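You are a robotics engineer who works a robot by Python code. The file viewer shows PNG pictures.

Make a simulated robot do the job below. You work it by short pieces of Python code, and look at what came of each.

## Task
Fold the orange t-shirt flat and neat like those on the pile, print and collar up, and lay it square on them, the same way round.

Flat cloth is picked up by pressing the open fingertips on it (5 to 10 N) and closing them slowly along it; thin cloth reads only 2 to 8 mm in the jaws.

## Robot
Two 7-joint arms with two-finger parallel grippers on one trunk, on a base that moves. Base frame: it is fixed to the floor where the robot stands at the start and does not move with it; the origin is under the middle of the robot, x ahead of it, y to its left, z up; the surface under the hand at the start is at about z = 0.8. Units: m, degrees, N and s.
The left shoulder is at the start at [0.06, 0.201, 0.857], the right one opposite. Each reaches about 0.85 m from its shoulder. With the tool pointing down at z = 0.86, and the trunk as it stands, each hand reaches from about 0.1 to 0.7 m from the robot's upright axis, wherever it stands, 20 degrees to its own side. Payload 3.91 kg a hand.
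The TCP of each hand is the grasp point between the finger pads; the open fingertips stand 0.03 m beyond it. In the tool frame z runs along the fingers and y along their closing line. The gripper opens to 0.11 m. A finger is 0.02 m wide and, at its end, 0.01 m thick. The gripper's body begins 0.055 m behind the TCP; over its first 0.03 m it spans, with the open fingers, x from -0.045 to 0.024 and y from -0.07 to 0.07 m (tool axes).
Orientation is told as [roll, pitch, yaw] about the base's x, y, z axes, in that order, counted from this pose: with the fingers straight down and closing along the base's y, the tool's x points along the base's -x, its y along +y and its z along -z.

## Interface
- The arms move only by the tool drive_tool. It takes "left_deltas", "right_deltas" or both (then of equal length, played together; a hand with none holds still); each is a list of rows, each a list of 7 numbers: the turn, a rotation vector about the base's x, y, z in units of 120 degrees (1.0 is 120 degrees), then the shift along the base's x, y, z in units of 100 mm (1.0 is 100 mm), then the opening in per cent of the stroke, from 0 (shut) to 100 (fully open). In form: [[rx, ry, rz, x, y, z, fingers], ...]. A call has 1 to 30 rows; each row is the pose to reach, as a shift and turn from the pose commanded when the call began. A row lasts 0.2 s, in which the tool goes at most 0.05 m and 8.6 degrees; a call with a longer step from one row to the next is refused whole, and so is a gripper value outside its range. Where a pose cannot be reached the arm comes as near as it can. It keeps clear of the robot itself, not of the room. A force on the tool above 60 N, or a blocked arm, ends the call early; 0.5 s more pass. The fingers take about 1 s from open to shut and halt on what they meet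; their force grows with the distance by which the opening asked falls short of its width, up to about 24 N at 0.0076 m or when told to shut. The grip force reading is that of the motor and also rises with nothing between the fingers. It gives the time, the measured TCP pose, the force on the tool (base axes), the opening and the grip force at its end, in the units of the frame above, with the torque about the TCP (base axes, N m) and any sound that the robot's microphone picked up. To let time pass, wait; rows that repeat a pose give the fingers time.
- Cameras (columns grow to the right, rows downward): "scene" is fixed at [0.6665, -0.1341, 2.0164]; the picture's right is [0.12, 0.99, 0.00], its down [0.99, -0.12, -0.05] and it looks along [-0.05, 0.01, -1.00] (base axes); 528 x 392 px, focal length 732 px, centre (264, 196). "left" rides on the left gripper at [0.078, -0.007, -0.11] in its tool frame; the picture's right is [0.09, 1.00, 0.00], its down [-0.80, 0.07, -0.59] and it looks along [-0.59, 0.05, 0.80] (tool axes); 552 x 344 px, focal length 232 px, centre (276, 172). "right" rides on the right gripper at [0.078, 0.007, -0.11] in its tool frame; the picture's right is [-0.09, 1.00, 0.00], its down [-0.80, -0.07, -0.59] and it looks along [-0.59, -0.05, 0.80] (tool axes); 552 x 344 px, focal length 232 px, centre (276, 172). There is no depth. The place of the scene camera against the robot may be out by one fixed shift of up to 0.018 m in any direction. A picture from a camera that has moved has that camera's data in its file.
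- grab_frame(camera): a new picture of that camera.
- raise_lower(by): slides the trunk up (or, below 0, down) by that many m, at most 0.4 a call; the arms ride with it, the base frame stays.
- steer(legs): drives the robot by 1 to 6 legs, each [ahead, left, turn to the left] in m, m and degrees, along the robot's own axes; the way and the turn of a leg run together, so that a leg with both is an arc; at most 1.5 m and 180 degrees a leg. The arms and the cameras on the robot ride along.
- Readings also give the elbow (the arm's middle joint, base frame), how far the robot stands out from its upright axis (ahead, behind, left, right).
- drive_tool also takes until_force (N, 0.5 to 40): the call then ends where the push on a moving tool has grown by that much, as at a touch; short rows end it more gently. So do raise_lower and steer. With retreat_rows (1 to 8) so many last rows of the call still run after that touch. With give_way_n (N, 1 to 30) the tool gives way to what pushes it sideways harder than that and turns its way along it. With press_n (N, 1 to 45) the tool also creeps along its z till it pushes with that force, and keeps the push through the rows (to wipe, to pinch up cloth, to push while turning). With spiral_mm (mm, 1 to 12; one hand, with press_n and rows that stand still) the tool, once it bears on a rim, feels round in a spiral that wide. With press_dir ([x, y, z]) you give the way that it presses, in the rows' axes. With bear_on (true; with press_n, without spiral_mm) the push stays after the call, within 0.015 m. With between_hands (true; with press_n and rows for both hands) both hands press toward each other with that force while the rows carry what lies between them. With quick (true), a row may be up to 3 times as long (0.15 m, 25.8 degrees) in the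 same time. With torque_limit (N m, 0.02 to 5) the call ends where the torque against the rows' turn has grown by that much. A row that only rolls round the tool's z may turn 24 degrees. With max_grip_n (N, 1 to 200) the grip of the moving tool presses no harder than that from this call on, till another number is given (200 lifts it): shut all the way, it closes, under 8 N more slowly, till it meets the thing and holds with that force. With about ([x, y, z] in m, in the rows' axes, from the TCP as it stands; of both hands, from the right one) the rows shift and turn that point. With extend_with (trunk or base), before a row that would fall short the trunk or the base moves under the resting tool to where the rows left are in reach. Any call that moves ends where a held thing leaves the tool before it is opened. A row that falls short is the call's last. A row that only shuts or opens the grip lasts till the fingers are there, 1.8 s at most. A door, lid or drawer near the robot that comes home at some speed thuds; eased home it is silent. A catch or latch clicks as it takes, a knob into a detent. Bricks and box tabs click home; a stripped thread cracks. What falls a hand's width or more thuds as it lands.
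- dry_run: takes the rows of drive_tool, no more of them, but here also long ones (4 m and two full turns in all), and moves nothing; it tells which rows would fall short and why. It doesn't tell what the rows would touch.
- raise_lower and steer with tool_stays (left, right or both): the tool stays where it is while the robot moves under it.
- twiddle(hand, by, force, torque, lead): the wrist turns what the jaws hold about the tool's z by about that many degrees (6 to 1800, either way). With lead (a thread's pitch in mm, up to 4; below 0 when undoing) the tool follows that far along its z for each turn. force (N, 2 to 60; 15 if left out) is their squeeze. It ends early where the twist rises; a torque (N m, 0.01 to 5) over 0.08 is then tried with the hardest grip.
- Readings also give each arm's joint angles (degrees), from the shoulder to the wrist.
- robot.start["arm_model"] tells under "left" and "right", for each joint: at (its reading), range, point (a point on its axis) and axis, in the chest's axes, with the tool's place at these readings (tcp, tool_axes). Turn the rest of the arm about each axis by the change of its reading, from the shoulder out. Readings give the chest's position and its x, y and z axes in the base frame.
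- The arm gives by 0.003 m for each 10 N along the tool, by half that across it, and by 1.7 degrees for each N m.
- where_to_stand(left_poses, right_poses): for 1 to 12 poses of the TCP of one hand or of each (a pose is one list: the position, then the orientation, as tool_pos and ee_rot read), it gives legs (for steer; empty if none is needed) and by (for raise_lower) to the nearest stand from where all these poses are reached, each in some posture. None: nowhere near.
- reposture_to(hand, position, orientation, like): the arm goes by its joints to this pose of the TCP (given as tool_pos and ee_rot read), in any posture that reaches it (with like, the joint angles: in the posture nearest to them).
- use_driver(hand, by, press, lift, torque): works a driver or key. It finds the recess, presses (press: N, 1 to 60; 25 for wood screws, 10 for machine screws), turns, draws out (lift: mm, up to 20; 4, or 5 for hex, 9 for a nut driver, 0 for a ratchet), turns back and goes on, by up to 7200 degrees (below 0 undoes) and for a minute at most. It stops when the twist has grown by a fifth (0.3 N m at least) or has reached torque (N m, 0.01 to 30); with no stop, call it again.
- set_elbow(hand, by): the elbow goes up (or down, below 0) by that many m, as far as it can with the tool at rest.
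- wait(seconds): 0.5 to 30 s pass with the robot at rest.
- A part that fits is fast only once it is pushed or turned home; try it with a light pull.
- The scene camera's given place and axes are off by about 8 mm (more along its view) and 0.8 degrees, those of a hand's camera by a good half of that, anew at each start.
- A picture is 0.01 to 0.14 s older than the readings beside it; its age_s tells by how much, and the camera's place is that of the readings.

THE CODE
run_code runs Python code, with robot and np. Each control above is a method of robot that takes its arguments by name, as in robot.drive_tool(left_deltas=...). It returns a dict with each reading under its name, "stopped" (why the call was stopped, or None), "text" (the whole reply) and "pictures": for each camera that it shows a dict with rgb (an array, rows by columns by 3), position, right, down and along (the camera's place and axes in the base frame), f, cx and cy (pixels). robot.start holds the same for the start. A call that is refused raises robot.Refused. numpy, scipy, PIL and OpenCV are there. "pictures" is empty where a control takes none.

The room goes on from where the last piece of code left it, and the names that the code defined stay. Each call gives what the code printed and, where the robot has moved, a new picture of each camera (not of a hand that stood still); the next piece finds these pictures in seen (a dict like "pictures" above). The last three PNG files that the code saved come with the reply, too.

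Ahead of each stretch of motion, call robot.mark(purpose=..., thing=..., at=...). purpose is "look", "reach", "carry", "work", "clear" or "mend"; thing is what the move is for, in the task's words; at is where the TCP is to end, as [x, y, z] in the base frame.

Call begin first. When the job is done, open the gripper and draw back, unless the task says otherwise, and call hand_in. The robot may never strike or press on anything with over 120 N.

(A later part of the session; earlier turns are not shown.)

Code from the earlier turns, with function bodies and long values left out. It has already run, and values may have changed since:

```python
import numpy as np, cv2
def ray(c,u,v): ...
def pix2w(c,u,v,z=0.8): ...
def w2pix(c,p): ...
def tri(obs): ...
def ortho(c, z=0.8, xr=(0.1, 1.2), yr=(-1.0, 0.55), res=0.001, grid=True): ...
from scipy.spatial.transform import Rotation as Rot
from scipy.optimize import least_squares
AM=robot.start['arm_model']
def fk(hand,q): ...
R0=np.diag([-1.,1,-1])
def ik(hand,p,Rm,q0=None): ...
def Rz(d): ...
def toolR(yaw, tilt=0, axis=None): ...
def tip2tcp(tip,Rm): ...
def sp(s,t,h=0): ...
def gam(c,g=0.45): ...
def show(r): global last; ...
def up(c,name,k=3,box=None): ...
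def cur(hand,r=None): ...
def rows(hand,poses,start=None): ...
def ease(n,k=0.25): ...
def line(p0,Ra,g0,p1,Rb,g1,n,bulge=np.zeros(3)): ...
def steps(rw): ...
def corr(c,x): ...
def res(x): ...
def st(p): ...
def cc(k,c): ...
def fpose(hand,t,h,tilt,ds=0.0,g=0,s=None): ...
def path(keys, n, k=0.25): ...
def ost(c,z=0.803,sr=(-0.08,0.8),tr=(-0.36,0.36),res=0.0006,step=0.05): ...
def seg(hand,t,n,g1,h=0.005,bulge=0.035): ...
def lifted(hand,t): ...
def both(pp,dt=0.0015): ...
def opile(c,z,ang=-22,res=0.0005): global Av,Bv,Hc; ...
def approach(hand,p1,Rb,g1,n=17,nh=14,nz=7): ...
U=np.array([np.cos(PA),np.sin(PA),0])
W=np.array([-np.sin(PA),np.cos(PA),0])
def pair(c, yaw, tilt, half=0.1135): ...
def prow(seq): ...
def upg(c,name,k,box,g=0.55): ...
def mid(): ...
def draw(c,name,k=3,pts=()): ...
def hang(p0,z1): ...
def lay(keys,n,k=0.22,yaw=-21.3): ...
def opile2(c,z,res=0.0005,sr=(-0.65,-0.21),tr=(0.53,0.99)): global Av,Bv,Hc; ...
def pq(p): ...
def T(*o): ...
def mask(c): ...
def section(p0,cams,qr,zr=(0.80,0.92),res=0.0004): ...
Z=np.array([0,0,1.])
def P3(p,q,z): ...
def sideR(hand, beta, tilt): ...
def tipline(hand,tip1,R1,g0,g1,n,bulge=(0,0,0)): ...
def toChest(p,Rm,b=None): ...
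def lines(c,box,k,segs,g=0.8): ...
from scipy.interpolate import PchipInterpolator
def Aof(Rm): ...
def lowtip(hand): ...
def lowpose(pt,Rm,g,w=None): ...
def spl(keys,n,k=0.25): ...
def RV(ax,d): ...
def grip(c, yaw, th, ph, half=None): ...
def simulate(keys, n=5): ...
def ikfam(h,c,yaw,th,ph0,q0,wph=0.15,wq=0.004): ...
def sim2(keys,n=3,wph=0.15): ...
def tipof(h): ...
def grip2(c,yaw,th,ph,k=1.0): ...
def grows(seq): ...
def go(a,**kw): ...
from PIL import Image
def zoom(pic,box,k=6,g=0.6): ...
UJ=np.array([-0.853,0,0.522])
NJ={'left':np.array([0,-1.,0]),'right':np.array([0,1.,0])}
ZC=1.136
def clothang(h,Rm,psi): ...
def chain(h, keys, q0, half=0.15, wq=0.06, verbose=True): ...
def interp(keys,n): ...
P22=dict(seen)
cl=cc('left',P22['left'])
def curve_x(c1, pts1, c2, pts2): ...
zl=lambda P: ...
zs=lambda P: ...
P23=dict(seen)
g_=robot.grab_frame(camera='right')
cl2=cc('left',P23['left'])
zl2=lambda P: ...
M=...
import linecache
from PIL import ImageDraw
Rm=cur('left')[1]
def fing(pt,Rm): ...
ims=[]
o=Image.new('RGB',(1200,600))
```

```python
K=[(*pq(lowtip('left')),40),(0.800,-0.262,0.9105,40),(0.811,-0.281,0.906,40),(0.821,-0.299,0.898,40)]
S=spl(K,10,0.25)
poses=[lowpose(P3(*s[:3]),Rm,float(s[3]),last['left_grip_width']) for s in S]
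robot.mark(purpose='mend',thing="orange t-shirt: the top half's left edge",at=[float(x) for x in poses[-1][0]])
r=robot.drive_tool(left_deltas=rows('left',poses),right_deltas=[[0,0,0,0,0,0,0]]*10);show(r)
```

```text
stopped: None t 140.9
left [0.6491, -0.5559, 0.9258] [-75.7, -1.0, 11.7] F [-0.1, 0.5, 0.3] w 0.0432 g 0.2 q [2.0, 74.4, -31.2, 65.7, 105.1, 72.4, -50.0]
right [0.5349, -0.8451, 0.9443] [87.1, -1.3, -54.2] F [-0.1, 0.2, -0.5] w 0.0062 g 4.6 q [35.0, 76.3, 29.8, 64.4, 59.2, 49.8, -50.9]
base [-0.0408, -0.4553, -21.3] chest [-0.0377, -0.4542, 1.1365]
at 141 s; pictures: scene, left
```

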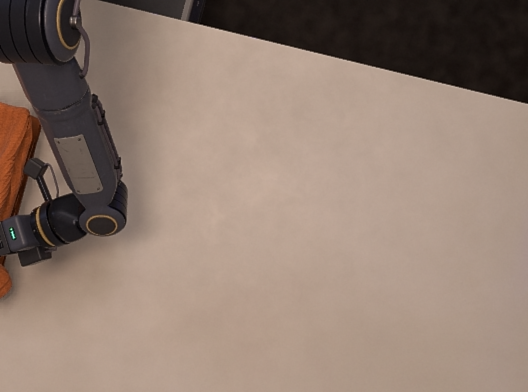

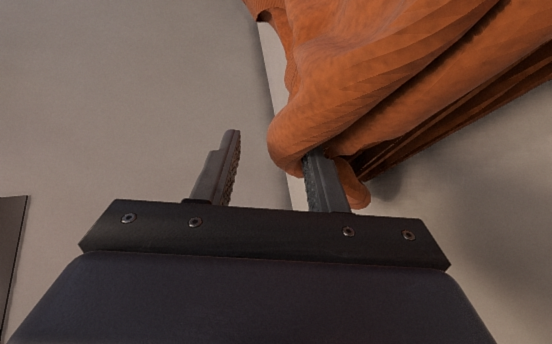

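```python
P24=dict(seen)
zoom(P24['left'],(230,80,420,220)).save('/tmp/zl.png')
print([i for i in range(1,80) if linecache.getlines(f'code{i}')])
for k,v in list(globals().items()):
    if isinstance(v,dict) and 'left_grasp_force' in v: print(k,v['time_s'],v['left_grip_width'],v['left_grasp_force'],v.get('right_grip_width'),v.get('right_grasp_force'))
```

```text
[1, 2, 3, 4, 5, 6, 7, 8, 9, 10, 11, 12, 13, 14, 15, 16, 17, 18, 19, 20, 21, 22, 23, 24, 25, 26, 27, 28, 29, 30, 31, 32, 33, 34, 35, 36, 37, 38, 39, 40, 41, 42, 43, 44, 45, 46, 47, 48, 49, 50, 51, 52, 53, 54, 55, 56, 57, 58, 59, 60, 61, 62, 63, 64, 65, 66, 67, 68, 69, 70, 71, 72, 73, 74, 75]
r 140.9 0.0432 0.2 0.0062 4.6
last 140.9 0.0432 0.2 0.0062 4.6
at 141 s; pictures: zl.png
```

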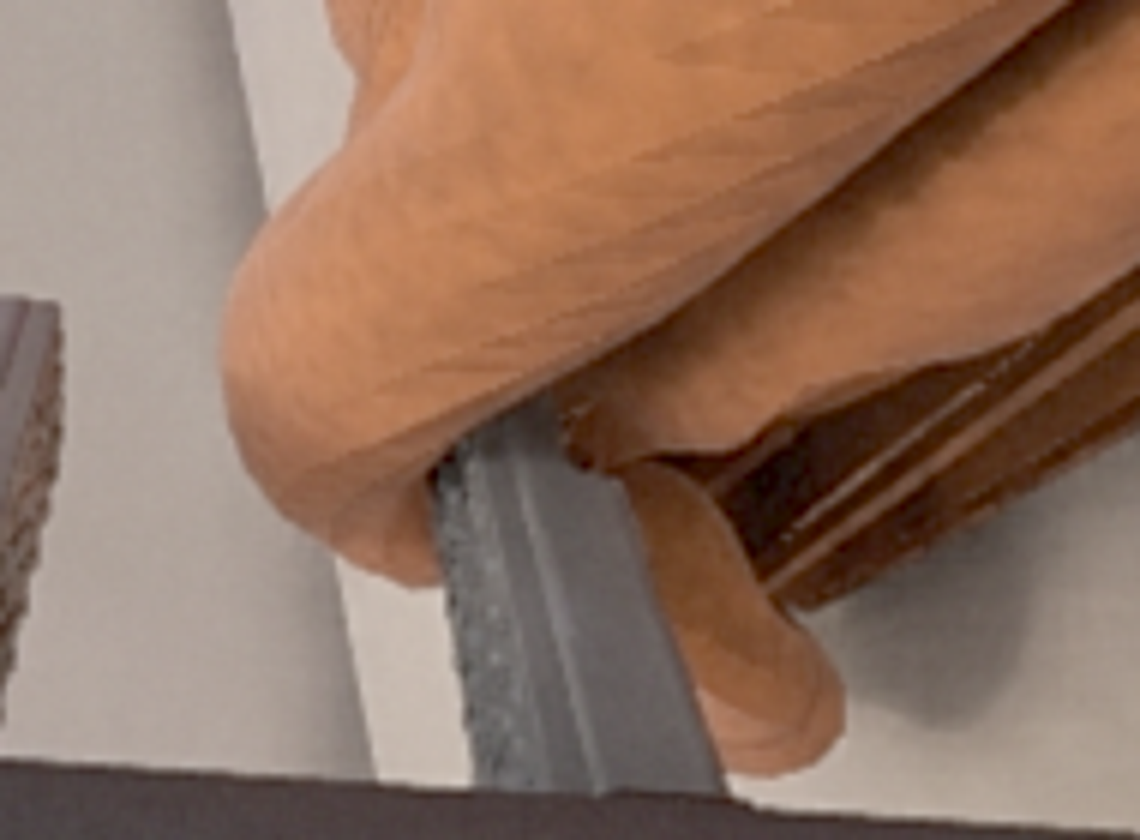

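```python
pt=lowtip('left');Rm=cur('left')[1];w=last['left_grip_width']
G=[32,24,16,8,0,0,0,0]
Wd=[w,0.036,0.028,0.019,0.011,0.006,0.005,0.005]
poses=[lowpose(pt+0.002*Rm[:,2]*min(1,(i+1)/3),Rm,g,ww) for i,(g,ww) in enumerate(zip(G,Wd))]
pt2=pt+0.002*Rm[:,2]
for e in ease(7,0.3): poses.append(lowpose(pt2+e*(0.046*Z-0.008*U+0.012*W),RV(U,-12*e)@RV(-W,10*e)@Rm,0,0.005))
robot.mark(purpose='mend',thing="orange t-shirt: the top half's left edge",at=[float(x) for x in poses[-1][0]])
r=robot.drive_tool(left_deltas=rows('left',poses));show(r)
```

```text
stopped: None t 145.0
left [0.6453, -0.5376, 0.9451] [-91.1, -2.3, 13.2] F [-0.3, 0.2, -0.3] w 0.0041 g 23.6 q [8.4, 75.9, -25.2, 65.6, 110.5, 83.2, -58.2]
right [0.535, -0.8451, 0.9443] [87.1, -1.3, -54.2] F [-0.2, 0.2, -0.3] w 0.0062 g 4.7 q [35.0, 76.4, 29.8, 64.3, 59.2, 49.9, -50.9]
base [-0.0408, -0.4553, -21.3] chest [-0.0376, -0.4541, 1.137]
at 145 s; pictures: scene, left
```

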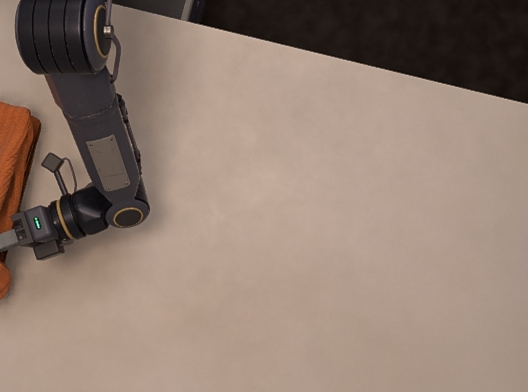

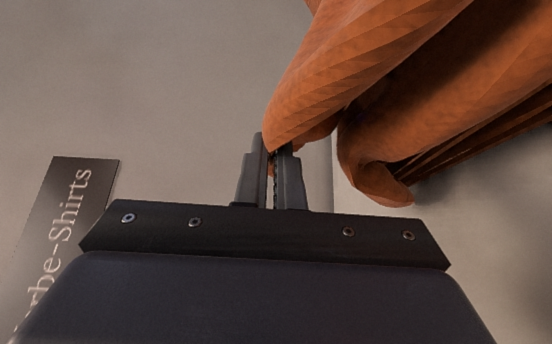

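```python
P25=dict(seen)
for h in('left','right'): print(h,pq(tipof(h)),clothang(h,Rz(21.3)@cur(h)[1],0))
print(robot.start['stands out'] if 'stands out' in robot.start else None)
def traj(h,keys,q0,qe,half=0.14,ws=0.35):
    # keys: ahead,left,z,psi,theta,wth,ph,wph ; smooth joint path from q0, first guess runs to qe
    m=AM[h];lo,hi=np.array(m['range']).T;sg=1 if h=='left' else -1;N=len(keys)
    from scipy.sparse import lil_matrix
    def f(x):
        Q=x.reshape(N,7);out=[];qp=q0
        for q,k in zip(Q,keys):
            a,b,pts=fk(h,q);tip=np.array([k[0],k[1],k[2]-ZC])+Rz(k[3])@np.array([0,sg*half,0])
            th,dev,ph=clothang(h,b,k[3])
            out+=[*((a+0.03*b[:,2]-tip)*2000),(th-k[4])*k[5],dev*k[5],(ph-k[6])*k[7],*((q-qp)*ws),max(0,30-q[3])*2,max(0,1.12-ZC-pts[3][2])*300];qp=q
        return np.array(out)
    Sp=lil_matrix((15*N,7*N))
    for i in range(N): Sp[15*i:15*i+15,max(0,7*i-7):7*i+7]=1
    x0=np.array([q0+(qe-q0)*(i+1)/N for i in range(N)])
    r=least_squares(f,np.clip(x0,lo+10.1,hi-10.1).ravel(),bounds=(np.tile(lo+10,N),np.tile(hi-10,N)),jac_sparsity=Sp,max_nfev=150,tr_solver='lsmr')
    Q=r.x.reshape(N,7)
    for q,k in zip(Q,keys):
        a,b,pts=fk(h,q);tip=np.array([k[0],k[1],k[2]-ZC])+Rz(k[3])@np.array([0,sg*half,0])
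        print(h[0],np.round(k[:5],2).tolist(),q.round().astype(int).tolist(),'e%.0f'%(np.linalg.norm(a+0.03*b[:,2]-tip)*1000),np.round(clothang(h,b,k[3])).tolist(),'z',b[:,2].round(2).tolist(),'el',(pts[3]+[0,0,ZC]).round(2).tolist())
    return Q
keys=[(0.6,0,1.47,0,80,0.2,0,0.1),(0.66,-0.2,1.39,18,85,0.15,0,0.05),(0.58,-0.23,1.25,22,100,0.15,20,0.05),(0.52,-0.26,1.10,25,130,0.15,60,0.05),(0.44,-0.28,0.95,25,165,0.3,80,0.1),(0.38,-0.30,0.83,25,185,0.6,90,0.2)]
KK=interp(keys,2)
QL=traj('left',KK,np.array([7,36,-1,62,104,90,-91.]),np.array([-25,80,-12,70,0,90,-140.]))
QR=traj('right',KK,np.array([37,49,64,61,61,65,-86.]),np.array([37,68,25,74,-65,101,-160.]))
```

```text
left [ 0.8145 -0.2884  0.9457] (np.float64(2.5392773835330145), np.float64(3.0044156307949237), np.float64(-0.3962274793860059))
right [ 0.8237 -0.565   0.9428] (np.float64(-0.4040786066636315), np.float64(1.4791810345520382), np.float64(-3.141786154491102))
[0.5, 0.29, 0.3, 0.42]
l [0.63, -0.1, 1.43, 9.0, 82.5] [-2, 43, 1, 60, 101, 85, -99] e0 [84.0, -2.0, 8.0] z [0.07, -0.86, 0.51] el [0.29, 0.28, 1.37]
l [0.66, -0.2, 1.39, 18.0, 85.0] [-10, 51, 2, 57, 99, 78, -107] e0 [88.0, -6.0, 17.0] z [0.04, -0.89, 0.45] el [0.32, 0.23, 1.35]
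l [0.62, -0.22, 1.32, 20.0, 92.5] [-10, 52, 1, 62, 90, 86, -115] e0 [97.0, -10.0, 27.0] z [-0.12, -0.94, 0.33] el [0.32, 0.23, 1.35]
l [0.58, -0.23, 1.25, 22.0, 100.0] [-11, 55, -1, 66, 81, 91, -122] e0 [108.0, -12.0, 38.0] z [-0.28, -0.94, 0.19] el [0.33, 0.22, 1.34]
l [0.55, -0.24, 1.18, 23.5, 115.0] [-14, 58, -5, 68, 71, 92, -130] e0 [120.0, -14.0, 48.0] z [-0.4, -0.92, -0.0] el [0.34, 0.2, 1.33]
l [0.52, -0.26, 1.1, 25.0, 130.0] [-19, 61, -9, 68, 61, 89, -136] e0 [135.0, -14.0, 60.0] z [-0.5, -0.84, -0.23] el [0.34, 0.17, 1.32]
l [0.48, -0.27, 1.02, 25.0, 147.5] [-27, 65, -13, 70, 50, 85, -141] e0 [150.0, -10.0, 72.0] z [-0.58, -0.67, -0.46] el [0.33, 0.12, 1.32]
l [0.44, -0.28, 0.95, 25.0, 165.0] [-36, 70, -17, 72, 42, 78, -142] e0 [163.0, -5.0, 83.0] z [-0.6, -0.45, -0.66] el [0.32, 0.07, 1.31]
l [0.41, -0.29, 0.89, 25.0, 175.0] [-44, 75, -20, 73, 38, 70, -140] e0 [174.0, -1.0, 89.0] z [-0.55, -0.27, -0.79] el [0.29, 0.02, 1.3]
l [0.38, -0.3, 0.83, 25.0, 185.0] [-50, 81, -21, 75, 37, 62, -137] e0 [181.0, 1.0, 94.0] z [-0.48, -0.15, -0.86] el [0.27, -0.02, 1.27]
r [0.63, -0.1, 1.43, 9.0, 82.5] [40, 55, 66, 50, 53, 65, -91] e0 [87.0, 3.0, -28.0] z [0.32, 0.78, 0.54] el [0.27, -0.43, 1.26]
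r [0.66, -0.2, 1.39, 18.0, 85.0] [42, 61, 68, 38, 46, 63, -98] e0 [90.0, 0.0, -55.0] z [0.51, 0.68, 0.52] el [0.28, -0.44, 1.22]
r [0.62, -0.22, 1.32, 20.0, 92.5] [47, 65, 71, 37, 36, 76, -105] e0 [93.0, -12.0, -54.0] z [0.41, 0.8, 0.44] el [0.27, -0.46, 1.19]
r [0.58, -0.23, 1.25, 22.0, 100.0] [51, 68, 72, 36, 24, 87, -115] e0 [96.0, -28.0, -52.0] z [0.34, 0.9, 0.28] el [0.26, -0.47, 1.17]
r [0.55, -0.24, 1.18, 23.5, 115.0] [52, 67, 71, 33, 7, 96, -128] e0 [95.0, -51.0, -49.0] z [0.29, 0.95, -0.05] el [0.25, -0.48, 1.18]
r [0.52, -0.26, 1.1, 25.0, 130.0] [48, 60, 64, 34, -20, 101, -144] e0 [141.0, -81.0, 13.0] z [0.14, 0.78, -0.62] el [0.25, -0.46, 1.22]
r [0.48, -0.27, 1.02, 25.0, 147.5] [36, 57, 51, 47, -54, 104, -162] e0 [201.0, -41.0, 103.0] z [-0.26, 0.1, -0.96] el [0.29, -0.42, 1.26]
r [0.44, -0.28, 0.95, 25.0, 165.0] [31, 61, 41, 65, -75, 103, -162] e0 [185.0, -18.0, 115.0] z [-0.41, -0.39, -0.82] el [0.31, -0.4, 1.24]
r [0.41, -0.29, 0.89, 25.0, 175.0] [33, 64, 37, 76, -84, 97, -162] e0 [180.0, -6.0, 117.0] z [-0.38, -0.53, -0.76] el [0.31, -0.41, 1.22]
r [0.38, -0.3, 0.83, 25.0, 185.0] [40, 66, 37, 82, -87, 89, -162] e0 [181.0, -3.0, 112.0] z [-0.35, -0.48, -0.8] el [0.3, -0.43, 1.2]
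at 145 s; pictures: none, as the robot has not moved
```

```python
def Rnom(h):
    u=UJ/np.linalg.norm(UJ);n=NJ[h];return np.array([u,np.cross(n,u),n])
def r2w(p,Rm,b=None):
    b=last if b is None else b;x,y,hd=b['robot x, y, heading'];c=b['chest position'];A=Rz(hd)
    return A@np.asarray(p)+np.array([c[0],c[1],0]),A@Rm
def cpose(h,ah,lf,z,psi,th,ph,half):
    sg=1 if h=='left' else -1
    Rm=Rz(psi)@RV(np.array([0,-1.,0]),th)@RV(np.array([1.,0,0]),-sg*ph)@Rnom(h)
    return np.array([ah,lf,z])+Rz(psi)@np.array([0,sg*half,0]),Rm
def wpose(tip,Rm,g=0): p,Rw=r2w(tip,Rm);return (tip2tcp(p,Rw),Rw,g)
def qpose(h,q):
    a,b,_=fk(h,q);return a+0.03*b[:,2]+[0,0,ZC],b
print([np.round(clothang(h,cpose(h,0.6,0,1,10,50,20,0.15)[1],10)) for h in('left','right')])
for h in('left','right'):
    c=last['chest position'];print(h,Rz(-last['robot x, y, heading'][2])@(tipof(h)-[c[0],c[1],0]))
KA=[(0.66,0,1.02,0,30,0,0.142),(0.63,0,1.12,0,58,0,0.145),(0.62,0,1.3,0,75,0,0.146),(0.60,0,1.47,0,80,-3,0.146)]
a={}
for h,Q in(('left',QL),('right',QR)):
    poses=[wpose(*cpose(h,*k)) for k in KA]+[wpose(*qpose(h,q)) for q in Q]
    a[h+'_deltas']=rows(h,poses)
print(robot.dry_run(**a)['text'])
```

```text
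[array([50., -0., 20.]), array([50., -0., 20.])]
left [0.68355342 0.14553573 0.94567546]
right [ 0.69182091 -0.13115598  0.9427826 ]
right hand would fall short: row 12 (row 12: joint 6 at its end (1 is at the shoulder); short by 0.08 m and 321.0 degrees; another posture of the arm reaches the last pose; with extend_with the robot looks for a place from which the rows are in reach)
at 146 s; pictures: scene
```

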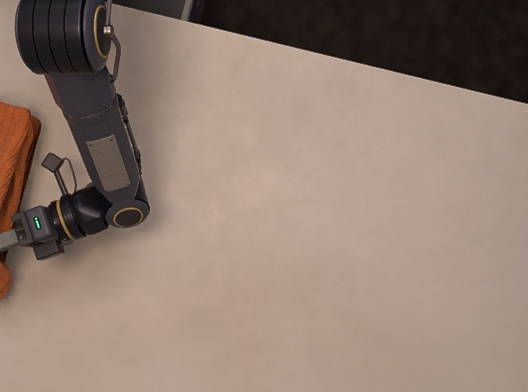

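```python
def unw(rw):
    rw=np.array(rw);pv=np.zeros(3)
    for r_ in rw:
        v=r_[:3];n=np.linalg.norm(v)
        if n>1e-6:
            v2=v-3*v/n
            if np.linalg.norm(v2-pv)<np.linalg.norm(v-pv): r_[:3]=v2
        pv=r_[:3].copy()
    return rw.tolist()
a={k:unw(v) for k,v in a.items()}
print(np.round(a['right_deltas'],2)[8:])
print(robot.dry_run(**a)['text'])
```

```text
[[-0.78 -0.74  0.12 -1.62 -2.    2.32  0.  ]
 [-0.87 -0.75  0.5  -1.86 -2.    1.74  0.  ]
 [-0.65 -0.81  1.07 -2.08 -1.8   1.09  0.  ]
 [-0.32 -0.77  1.34 -2.4  -1.63  0.3   0.  ]
 [-0.17 -0.82  1.42 -2.71 -1.57 -0.32  0.  ]
 [-0.19 -0.89  1.4  -3.03 -1.57 -0.9   0.  ]]
every row is in reach
at 146 s; pictures: scene
```

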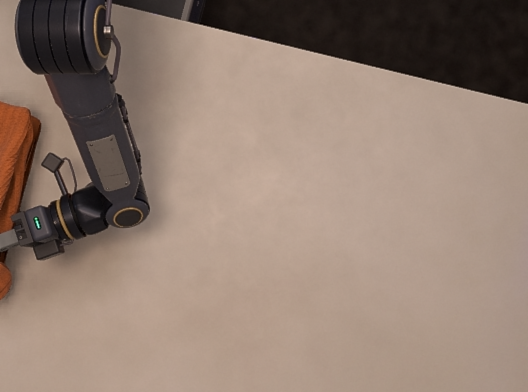

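```python
robot.mark(purpose='mend',thing='orange t-shirt: firm grip on the right shoulder',at=last['right_tool_pos'])
r=robot.drive_tool(right_deltas=[[0,0,0,0,0,0,0]]*2,max_grip_n=23);show(r)
```

```text
stopped: None t 146.0
left [0.6453, -0.5375, 0.9448] [-91.1, -2.3, 13.2] F [-0.2, 0.4, -0.3] w 0.0041 g 24.1 q [8.4, 75.9, -25.2, 65.6, 110.5, 83.2, -58.2]
right [0.535, -0.8451, 0.9443] [87.1, -1.3, -54.2] F [0.0, 0.2, -0.3] w 0.0062 g 4.9 q [35.0, 76.4, 29.8, 64.3, 59.2, 49.9, -50.9]
base [-0.0408, -0.4553, -21.3] chest [-0.0376, -0.4541, 1.137]
at 146 s; pictures: scene
```

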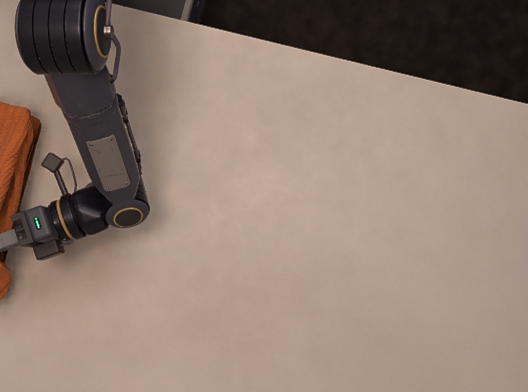

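```python
p,Rm=cur('right');dz=Rm[:,2]
poses=[(p+0.002*dz,Rm,12),(p+0.004*dz+0.002*Z,Rm,12),(p+0.005*dz+0.001*Z,Rm,0),(p+0.005*dz,Rm,0),(p+0.005*dz,Rm,0)]
r=robot.drive_tool(right_deltas=rows('right',poses),max_grip_n=200);show(r)
```

```text
stopped: None t 147.2
left [0.6452, -0.5375, 0.9448] [-91.1, -2.3, 13.2] F [-0.2, 0.3, -0.4] w 0.0041 g 24.1 q [8.4, 75.9, -25.2, 65.6, 110.5, 83.2, -58.2]
right [0.539, -0.8421, 0.9445] [87.2, -1.2, -54.2] F [-0.3, 0.0, -0.3] w 0.0048 g 23.9 q [34.5, 76.7, 29.9, 63.8, 59.3, 49.6, -50.6]
base [-0.0408, -0.4553, -21.3] chest [-0.0376, -0.4541, 1.137]
at 147 s; pictures: scene, right
```

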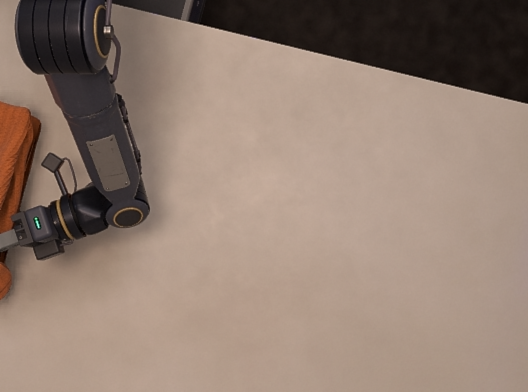

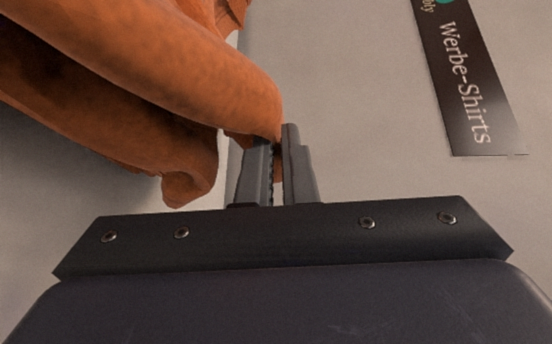

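```python
def rtip(h):
    c=last['chest position'];A=Rz(-last['robot x, y, heading'][2]);return A@(tipof(h)-[c[0],c[1],0]),A@cur(h)[1]
def blend(h,tips_R,n,k=0.25,g=0):
    # smooth path through robot-frame (tip,R) keys, starting at the present pose
    Ks=[rtip(h)]+list(tips_R);return Ks
def twopath(KL,KR,n,k=0.25,g=0,wr=0.0025):
    KL=[rtip('left')]+list(KL);KR=[rtip('right')]+list(KR)
    d=[0]
    for i in range(len(KL)-1):
        d.append(d[-1]+max(max(np.linalg.norm(K[i+1][0]-K[i][0]),wr*np.degrees(Rot.from_matrix(K[i+1][1]@K[i][1].T).magnitude())*2) for K in(KL,KR))+1e-4)
    d=np.array(d)/d[-1];e=ease(n,k);a={}
    from scipy.spatial.transform import RotationSpline
    for h,K in(('left',KL),('right',KR)):
        Pp=PchipInterpolator(d,np.array([k_[0] for k_ in K]))(e);Rr=RotationSpline(d,Rot.from_matrix([k_[1] for k_ in K]))(e).as_matrix()
        a[h+'_deltas']=unw(rows(h,[wpose(p,Rm,g) for p,Rm in zip(Pp,Rr)]))
    return a
KA=[(0.66,0.004,1.02,0,30,0,0.141),(0.63,0.002,1.12,0,58,0,0.143),(0.62,0,1.3,0,75,0,0.144),(0.60,0,1.48,0,80,-3,0.144)]
a=twopath([cpose('left',*k) for k in KA],[cpose('right',*k) for k in KA],28)
robot.mark(purpose='mend',thing='orange t-shirt: lift it off the pile to refold its sides',at=[float(x) for x in wpose(*cpose('right',*KA[-1]))[0]])
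r=go(a)
```

```text
((np.float64(0.032), np.float64(6.44)), (np.float64(0.032), np.float64(6.52))) every row is in reach
stopped: None t 154.5
left [0.5789, -0.5123, 1.4652] [-161.0, -57.3, 55.4] F [0.0, -0.2, -0.6] w 0.0038 g 23.6 q [6.4, 36.3, 0.4, 55.9, 100.7, 88.9, -83.9]
right [0.4561, -0.8276, 1.4647] [161.0, -57.4, -98.4] F [-0.2, 0.3, -0.8] w 0.0048 g 24.5 q [33.2, 46.6, 61.8, 56.7, 59.6, 66.8, -80.6]
base [-0.0408, -0.4553, -21.3] chest [-0.038, -0.4538, 1.1367]
at 155 s; pictures: scene, right, left
```

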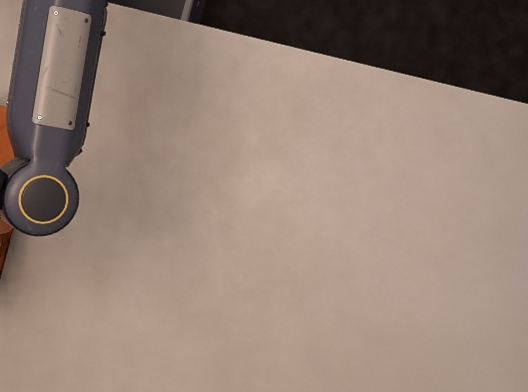

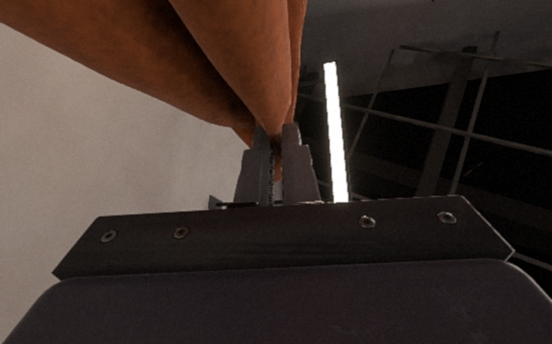

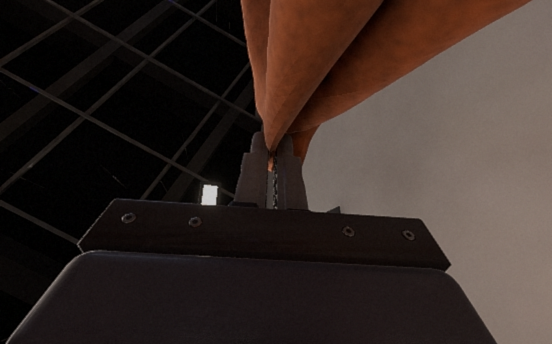

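```python
def basepq():
    x,y,hd=last['robot x, y, heading'];b=np.array([x,y,0]);return b@U,b@W,hd+21.5
def leg(pb,q,h):
    p0,q0,h0=basepq();th=h-h0;s=np.sinc(th/360)
    dl=Rz(-(h0+th/2))@np.array([pb-p0,q-q0,0])/s;return [float(dl[0]),float(dl[1]),float(th)]
robot.mark(purpose='mend',thing='orange t-shirt: carry it to the free part of the table',at=[float(x) for x in P3(0.51,0.55,1.46)])
r=robot.steer(legs=[leg(0.125,-0.18,32.5)]);show(r);print(basepq())
if r['stopped'] is None and abs(basepq()[0]-0.125)<0.025:
    r=robot.steer(legs=[leg(0.13,0.06,65)]);show(r);print(basepq())
print(r['text'])
```

```text
stopped: None t 157.1
left [0.6055, 0.07, 1.4647] [-161.1, -57.3, 87.7] F [0.1, -0.1, -0.5] w 0.0038 g 23.3 q [6.5, 36.4, 0.4, 55.8, 100.7, 89.0, -83.9]
right [0.6704, -0.2628, 1.4645] [161.1, -57.5, -66.3] F [-0.2, 0.3, -0.7] w 0.0048 g 23.8 q [33.3, 46.6, 61.8, 56.7, 59.6, 66.8, -80.8]
base [0.0527, -0.2131, 11.3] chest [0.0529, -0.2112, 1.1367]
(np.float64(0.12713441724760047), np.float64(-0.178957369088599), 32.8)
stopped: None t 159.6
left [0.4617, 0.5434, 1.4647] [-161.1, -57.3, 119.9] F [0.2, 0.0, -0.6] w 0.0038 g 23.7 q [6.5, 36.4, 0.4, 55.8, 100.7, 89.0, -83.9]
right [0.6937, 0.2961, 1.4644] [161.2, -57.5, -34.1] F [-0.2, -0.2, -0.7] w 0.0048 g 23.6 q [33.3, 46.6, 61.8, 56.7, 59.5, 66.8, -80.8]
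base [0.1389, 0.0081, 43.1] chest [0.1432, 0.0114, 1.1367]
(np.float64(0.1262663402562364), np.float64(0.05844340269265929), 64.6)
time_s: 159.6
left_tool_pos: [0.4617, 0.5434, 1.4647]
left_ee_rot: [-161.1, -57.3, 119.9]
left_contact_force: [0.2, 0.0, -0.6]
left_wrist_torque: [0.01, -0.01, -0.04]
left_grip_width: 0.0038
left_grasp_force: 23.7
left_joint angles: [6.5, 36.4, 0.4, 55.8, 100.7, 89.0, -83.9]
left_elbow: [0.113, 0.417, 1.385]
right_tool_pos: [0.6937, 0.2961, 1.4644]
right_ee_rot: [161.2, -57.5, -34.1]
right_contact_force: [-0.2, -0.2, -0.7]
right_wrist_torque: [-0.05, -0.01, -0.06]
right_grip_width: 0.0048
right_grasp_force: 23.6
right_joint angles: [33.3, 46.6, 61.8, 56.7, 59.5, 66.8, -80.8]
right_elbow: [0.614, -0.105, 1.309]
trunk travel left (down, up): [-0.581, 0.009]
robot x, y, heading: [0.1389, 0.0081, 43.1]
stands out: [0.65, 0.29, 0.4, 0.48]
chest position: [0.1432, 0.0114, 1.1367]
chest axes: [[0.7276, 0.686, -0.0028], [-0.686, 0.7276, 0.0], [0.002, 0.0019, 1.0]]
at 160 s; pictures: scene, right, left
```

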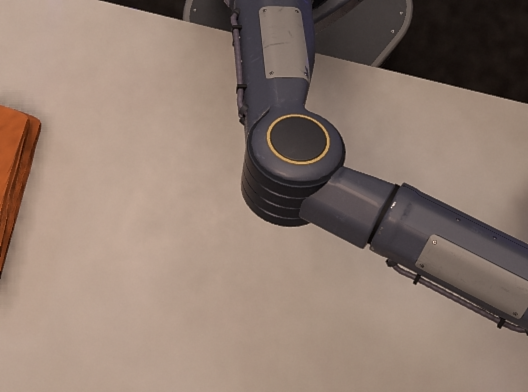

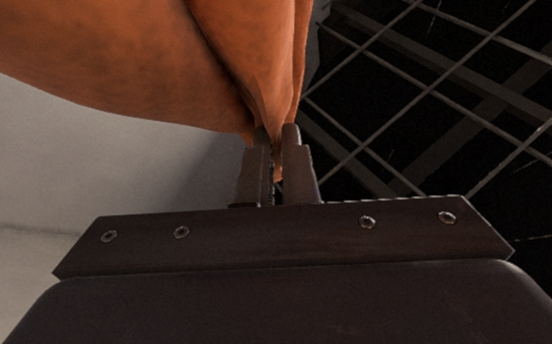

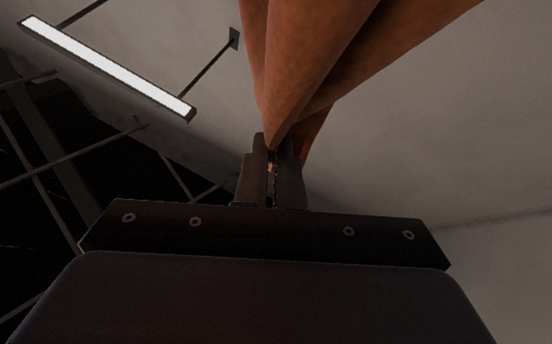

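```python
def rekey(h,q,ah,lf,z,psi,half=0.144):
    sg=1 if h=='left' else -1
    return np.array([ah,lf,z])+Rz(psi)@np.array([0,sg*half,0]),qpose(h,q)[1]
C1=[(0,0.63,-0.1,1.47,9),(1,0.65,-0.2,1.42,18),(2,0.61,-0.22,1.335,20),(3,0.57,-0.235,1.26,22)]
a=twopath([rekey('left',QL[k[0]],*k[1:]) for k in C1],[rekey('right',QR[k[0]],*k[1:]) for k in C1],22)
robot.mark(purpose='mend',thing='orange t-shirt: lay it out print down on the table',at=[float(x) for x in wpose(*rekey('right',QR[3],*C1[-1][1:]))[0]])
r=go(a);print(pq(mid()))
if r and r['stopped'] is None and min(r['left_grip_width'],r['right_grip_width'])>0.002:
    r=robot.steer(legs=[leg(0.13,-0.12,65)]);show(r);print(basepq(),pq(mid()))
```

```text
((np.float64(0.0278), np.float64(3.44)), (np.float64(0.0269), np.float64(4.56))) every row is in reach
stopped: None t 165.5
left [0.5766, 0.3156, 1.2542] [149.2, -76.9, 148.1] F [0.4, 0.0, -0.1] w 0.0038 g 23.8 q [-12.3, 51.8, -1.7, 69.5, 81.6, 90.9, -123.1]
right [0.8616, 0.142, 1.2513] [-124.0, -59.3, -127.7] F [-0.4, 0.2, -0.7] w 0.0048 g 24.3 q [50.0, 61.0, 53.8, 37.7, 42.9, 90.4, -119.6]
base [0.1389, 0.0081, 43.1] chest [0.1441, 0.0103, 1.1359]
[0.5862 0.477  1.26  ]
stopped: None t 167.4
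left [0.5102, 0.15, 1.2547] [149.1, -77.0, 148.7] F [0.6, -0.1, -0.1] w 0.0038 g 23.5 q [-12.3, 51.8, -1.7, 69.6, 81.6, 91.0, -123.1]
right [0.7972, -0.0218, 1.2518] [-124.0, -59.2, -127.2] F [-0.4, 0.0, -0.7] w 0.0048 g 24.0 q [50.1, 60.9, 53.8, 37.8, 42.9, 90.4, -119.6]
base [0.0767, -0.1613, 43.7] chest [0.0807, -0.1589, 1.1359]
(np.float64(0.13047967533485044), np.float64(-0.12196570962574696), 65.2) [0.5857 0.2998 1.2604]
at 168 s; pictures: scene, right, left
```

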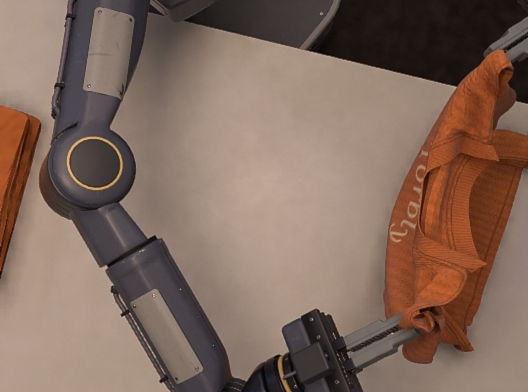

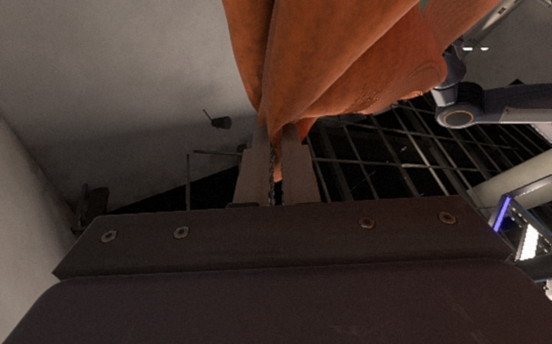

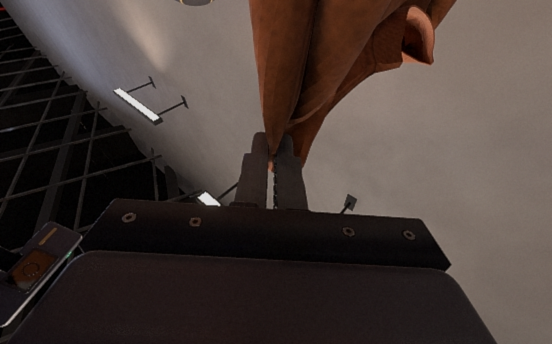

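```python
P26=dict(seen)
zoom(P26['scene'],(330,10,528,392),k=3,g=0.8).save('/tmp/zs.png')
for h in('left','right'): print(pq(tipof(h)),np.round(clothang(h,rtip(h)[1],22)))
```

```text
[0.4418 0.3071 1.2605] [108. -12.  38.]
[0.7297 0.2925 1.2604] [ 95. -28. -53.]
at 168 s; pictures: zs.png
```

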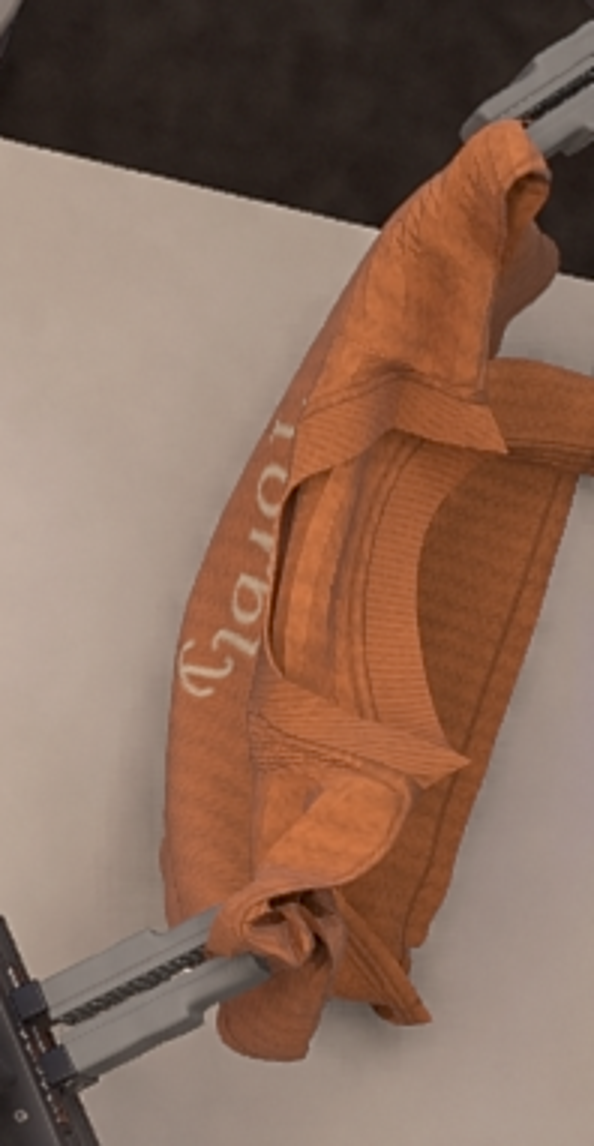

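```python
C3=[(4,0.55,-0.245,1.19,23.5,0.147),(5,0.52,-0.26,1.11,25,0.148)]
a=twopath([rekey('left',QL[k[0]],*k[1:]) for k in C3],[rekey('right',QR[k[0]],*k[1:]) for k in C3],16)
robot.mark(purpose='mend',thing='orange t-shirt: lay it out print down on the table',at=[float(x) for x in wpose(*rekey('right',QR[5],*C3[-1][1:]))[0]-0.16*W])
r=go(a);print(pq(mid()))
if r and r['stopped'] is None and min(r['left_grip_width'],r['right_grip_width'])>0.002:
    r=robot.steer(legs=[leg(0.13,-0.28,65)]);show(r);print(basepq(),pq(mid()))
```

```text
((np.float64(0.0144), np.float64(2.87)), (np.float64(0.0133), np.float64(5.05))) every row is in reach
stopped: None t 171.5
left [0.4923, 0.0948, 1.1166] [41.6, -71.9, -120.4] F [1.7, -0.4, 0.1] w 0.0038 g 23.6 q [-19.6, 58.7, -8.9, 69.9, 60.2, 89.7, -135.8]
right [0.7873, -0.0604, 1.1282] [-44.9, -29.6, -172.4] F [-1.3, 0.6, -0.6] w 0.0048 g 23.9 q [40.6, 55.3, 32.8, 29.1, 5.9, 103.4, -151.4]
base [0.0768, -0.1613, 43.7] chest [0.081, -0.1585, 1.1351]
[0.5874 0.2451 1.1097]
stopped: None t 173.4
left [0.4347, -0.0538, 1.1173] [41.6, -71.9, -120.7] F [1.4, -0.1, 0.0] w 0.0038 g 23.6 q [-19.6, 58.7, -8.9, 70.0, 60.2, 89.7, -135.8]
right [0.7294, -0.2102, 1.1286] [-45.0, -29.6, -172.6] F [-1.2, 0.8, -0.5] w 0.0048 g 23.6 q [40.6, 55.2, 32.8, 29.2, 6.0, 103.4, -151.4]
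base [0.0181, -0.3078, 43.7] chest [0.0227, -0.3055, 1.1351]
(np.float64(0.12964963556621337), np.float64(-0.2797488552211574), 65.2) [0.5883 0.0851 1.1102]
at 173 s; pictures: scene, right, left
```

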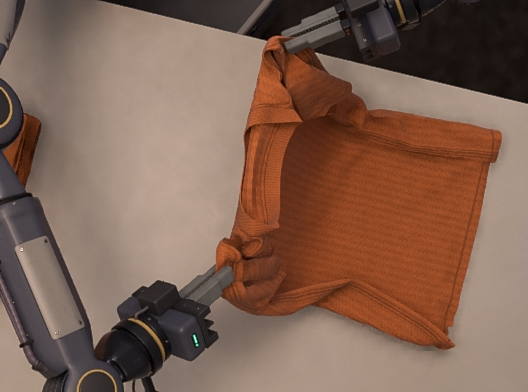

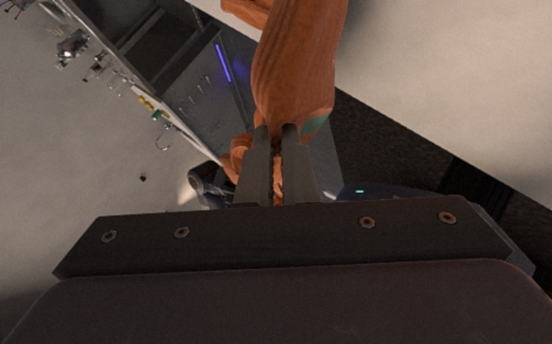

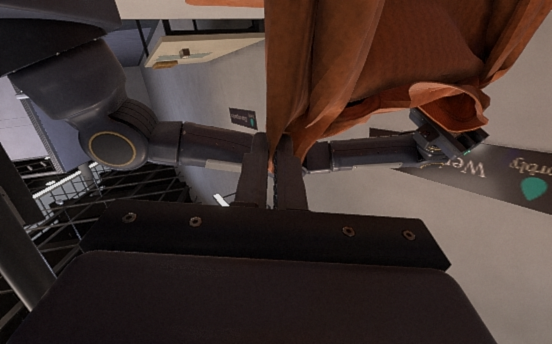

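```python
P27=dict(seen)
C5=[(6,0.485,-0.27,1.04,25,0.147),(7,0.445,-0.28,0.97,25,0.147),(8,0.41,-0.29,0.92,25,0.147)]
a=twopath([rekey('left',QL[k[0]],*k[1:]) for k in C5],[rekey('right',QR[k[0]],*k[1:]) for k in C5],24)
robot.mark(purpose='mend',thing='orange t-shirt: lay it out print down on the table',at=[float(x) for x in wpose(*rekey('right',QR[8],*C5[-1][1:]))[0]])
r=go(a);print(pq(mid()))
```

```text
((np.float64(0.0173), np.float64(4.19)), (np.float64(0.0183), np.float64(5.73))) every row is in reach
stopped: None t 179.5
left [0.3891, -0.1611, 0.9435] [0.8, -38.0, -110.7] F [2.3, -0.7, 0.1] w 0.0038 g 23.9 q [-43.5, 69.6, -18.3, 76.6, 36.0, 70.9, -138.6]
right [0.6536, -0.2654, 0.9427] [30.6, -28.0, -132.9] F [-1.7, 0.6, -0.2] w 0.0046 g 23.7 q [14.9, 53.8, 5.9, 76.3, -60.4, 82.3, -170.0]
base [0.0182, -0.3078, 43.7] chest [0.0226, -0.3053, 1.135]
[ 0.5685 -0.025   0.9199]
at 180 s; pictures: scene, right, left
```

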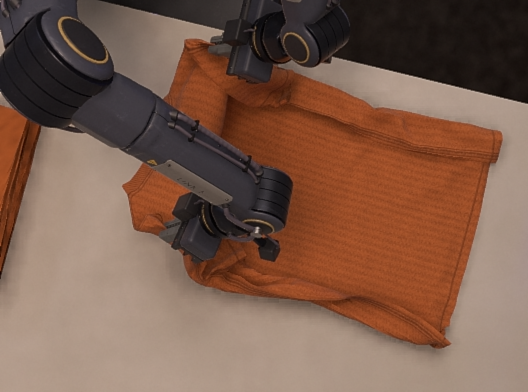

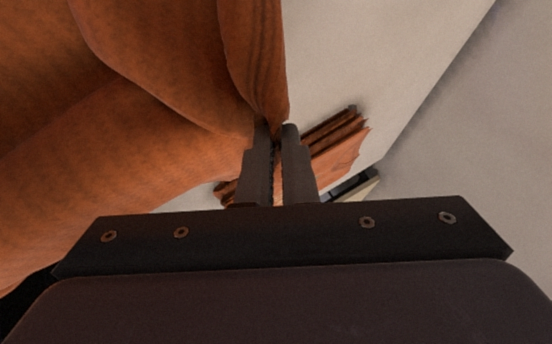

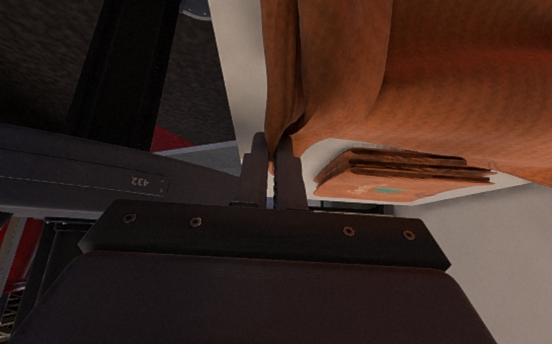

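```python
P28=dict(seen)
robot.mark(purpose='mend',thing='orange t-shirt: lay it out print down on the table',at=[float(x) for x in cur('right')[0]-0.09*W-0.095*Z])
r=robot.steer(legs=[leg(0.14,-0.372,65)]);show(r);print(basepq(),pq(mid()))
a={}
for h in('left','right'):
    p,Rm=cur(h);a[h+'_deltas']=rows(h,[(p-e*(tipof(h)[2]-0.822)*Z,Rm,0) for e in ease(8,0.3)])
r=go(a);print(pq(mid()))
```

```text
stopped: None t 181.3
left [0.365, -0.2531, 0.9439] [0.7, -37.7, -111.3] F [2.2, -0.6, 0.0] w 0.0038 g 23.9 q [-43.7, 69.6, -18.3, 76.5, 35.7, 70.9, -138.7]
right [0.629, -0.3589, 0.9428] [30.6, -28.0, -133.2] F [-1.7, 0.6, 0.0] w 0.0046 g 24.4 q [15.0, 53.7, 5.8, 76.4, -60.4, 82.3, -170.0]
base [-0.0024, -0.3946, 43.1] chest [-0.0021, -0.3954, 1.135]
(np.float64(0.14238838190225087), np.float64(-0.3680223752698452), 64.6) [ 0.5796 -0.1202  0.9201]
((np.float64(0.0164), np.float64(0.0)), (np.float64(0.0163), np.float64(0.0))) every row is in reach
stopped: None t 183.4
left [0.365, -0.253, 0.8459] [0.8, -37.7, -111.3] F [1.8, -0.3, 0.6] w 0.0038 g 24.1 q [-39.5, 81.6, -16.7, 72.3, 37.2, 63.8, -143.7]
right [0.6286, -0.3588, 0.8446] [30.7, -28.0, -133.2] F [-1.7, 0.3, 1.5] w 0.0046 g 24.1 q [17.2, 65.8, 3.6, 71.9, -63.2, 75.2, -165.3]
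base [-0.0024, -0.3946, 43.1] chest [-0.002, -0.3951, 1.1346]
[ 0.5795 -0.1202  0.822 ]
at 183 s; pictures: scene, right, left
```

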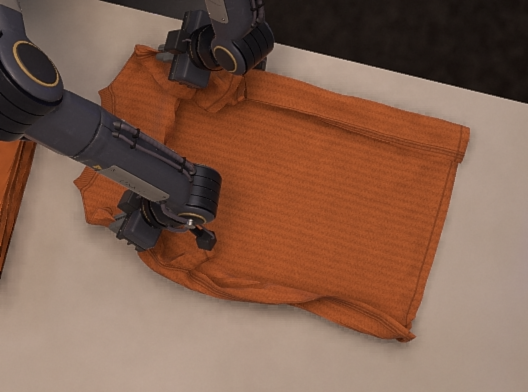

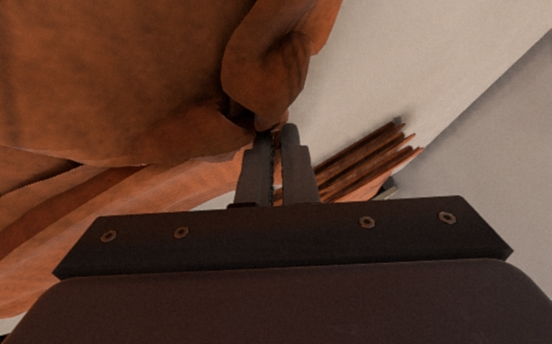

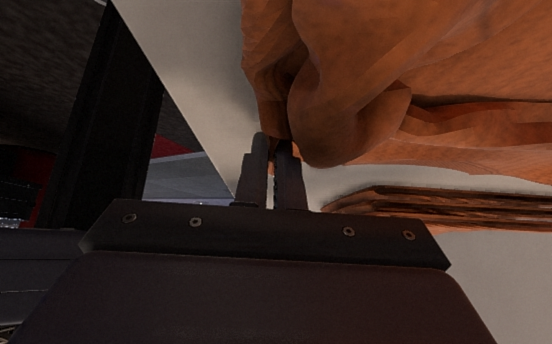

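```python
def twopath_g(KL,KR,n,G,k=0.25):
    a=twopath(KL,KR,n,k)
    for h in a:
        for i,r_ in enumerate(a[h]): r_[6]=float(G[min(i,len(G)-1)])
    return a
(tl,Rl),(tr_,Rr)=rtip('left'),rtip('right');V=lambda y:Rz(y)@R0
a0={}
for h in('left','right'):
    p,Rm=cur(h);a0[h+'_deltas']=rows(h,[(p+0.002*Z,Rm,15),(p+0.005*Z,Rm,30),(p+0.01*Z,Rm,32),(p+0.018*Z-0.004*Rm[:,2],Rm,32)])
KL=[(tl+[0.005,0,0.04],Rl),(tl+[0.03,0.03,0.13],Rl),(np.array([0.42,0.12,1.0]),V(-125)),(np.array([0.27,0.44,1.0]),V(-90))]
KR=[(tr_+[0.005,0,0.04],Rr),(tr_+[0.01,0,0.13],Rr),(np.array([0.38,-0.44,1.0]),V(135)),(np.array([0.27,-0.44,1.0]),V(90))]
a=twopath_g(KL,KR,26,[32,32,32,32,35,40,45],0.2)
for h in a:
    A_=np.array(a[h]);z0=np.array(a0[h])[-1]
    # start from the eased-open pose
    for i in range(len(A_)):
        if A_[i,5]<z0[5] and i<6: A_[i,:6]=z0[:6]*(1+0.15*(i+1))
    a[h]=a0[h]+A_.tolist()
print(np.round(a['left_deltas'],2)[:10])
robot.mark(purpose='clear',thing='orange t-shirt',at=[float(x) for x in wpose(*KR[-1])[0]])
r=go(a)
if r and r['stopped'] is None:
    robot.mark(purpose='mend',thing='orange t-shirt: face it to fold its sides',at=[float(x) for x in P3(0.39,-0.32,1.03)])
    r=robot.steer(legs=[leg(0.11,-0.12,32),[0,0,0]][:1]);show(r)
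    r=robot.steer(legs=[leg(0.12,0.12,0)]);show(r);print(basepq())
```

```text
[[ 0.00e+00  0.00e+00  0.00e+00  0.00e+00  0.00e+00  2.00e-02  1.50e+01]
 [ 0.00e+00  0.00e+00  0.00e+00  0.00e+00  0.00e+00  5.00e-02  3.00e+01]
 [ 0.00e+00  0.00e+00  0.00e+00  0.00e+00  0.00e+00  1.00e-01  3.20e+01]
 [ 0.00e+00  0.00e+00  0.00e+00  1.00e-02  2.00e-02  2.10e-01  3.20e+01]
 [ 0.00e+00  0.00e+00  0.00e+00  1.00e-02  3.00e-02  2.40e-01  3.20e+01]
 [ 0.00e+00  0.00e+00  0.00e+00  1.00e-02  3.00e-02  2.80e-01  3.20e+01]
 [ 0.00e+00 -0.00e+00  0.00e+00  3.00e-02  3.00e-02  3.80e-01  3.20e+01]
 [-0.00e+00  0.00e+00 -0.00e+00  6.00e-02  1.00e-01  6.80e-01  3.20e+01]
 [-0.00e+00  0.00e+00 -0.00e+00  5.00e-02  2.60e-01  1.06e+00  3.50e+01]
 [ 0.00e+00 -0.00e+00  0.00e+00  1.00e-02  4.40e-01  1.31e+00  4.00e+01]]
((np.float64(0.0432), np.float64(6.8)), (np.float64(0.0383), np.float64(9.86))) every row is in reach
Traceback (most recent call last):
  File "code91", line 22, in <module>
    r=go(a)
  File "code55", line 16, in go
    r=robot.drive_tool(**a,**kw);show(r);return r
Refused: row 14 steps farther than a row can; nothing moved
at 184 s; pictures: scene
```

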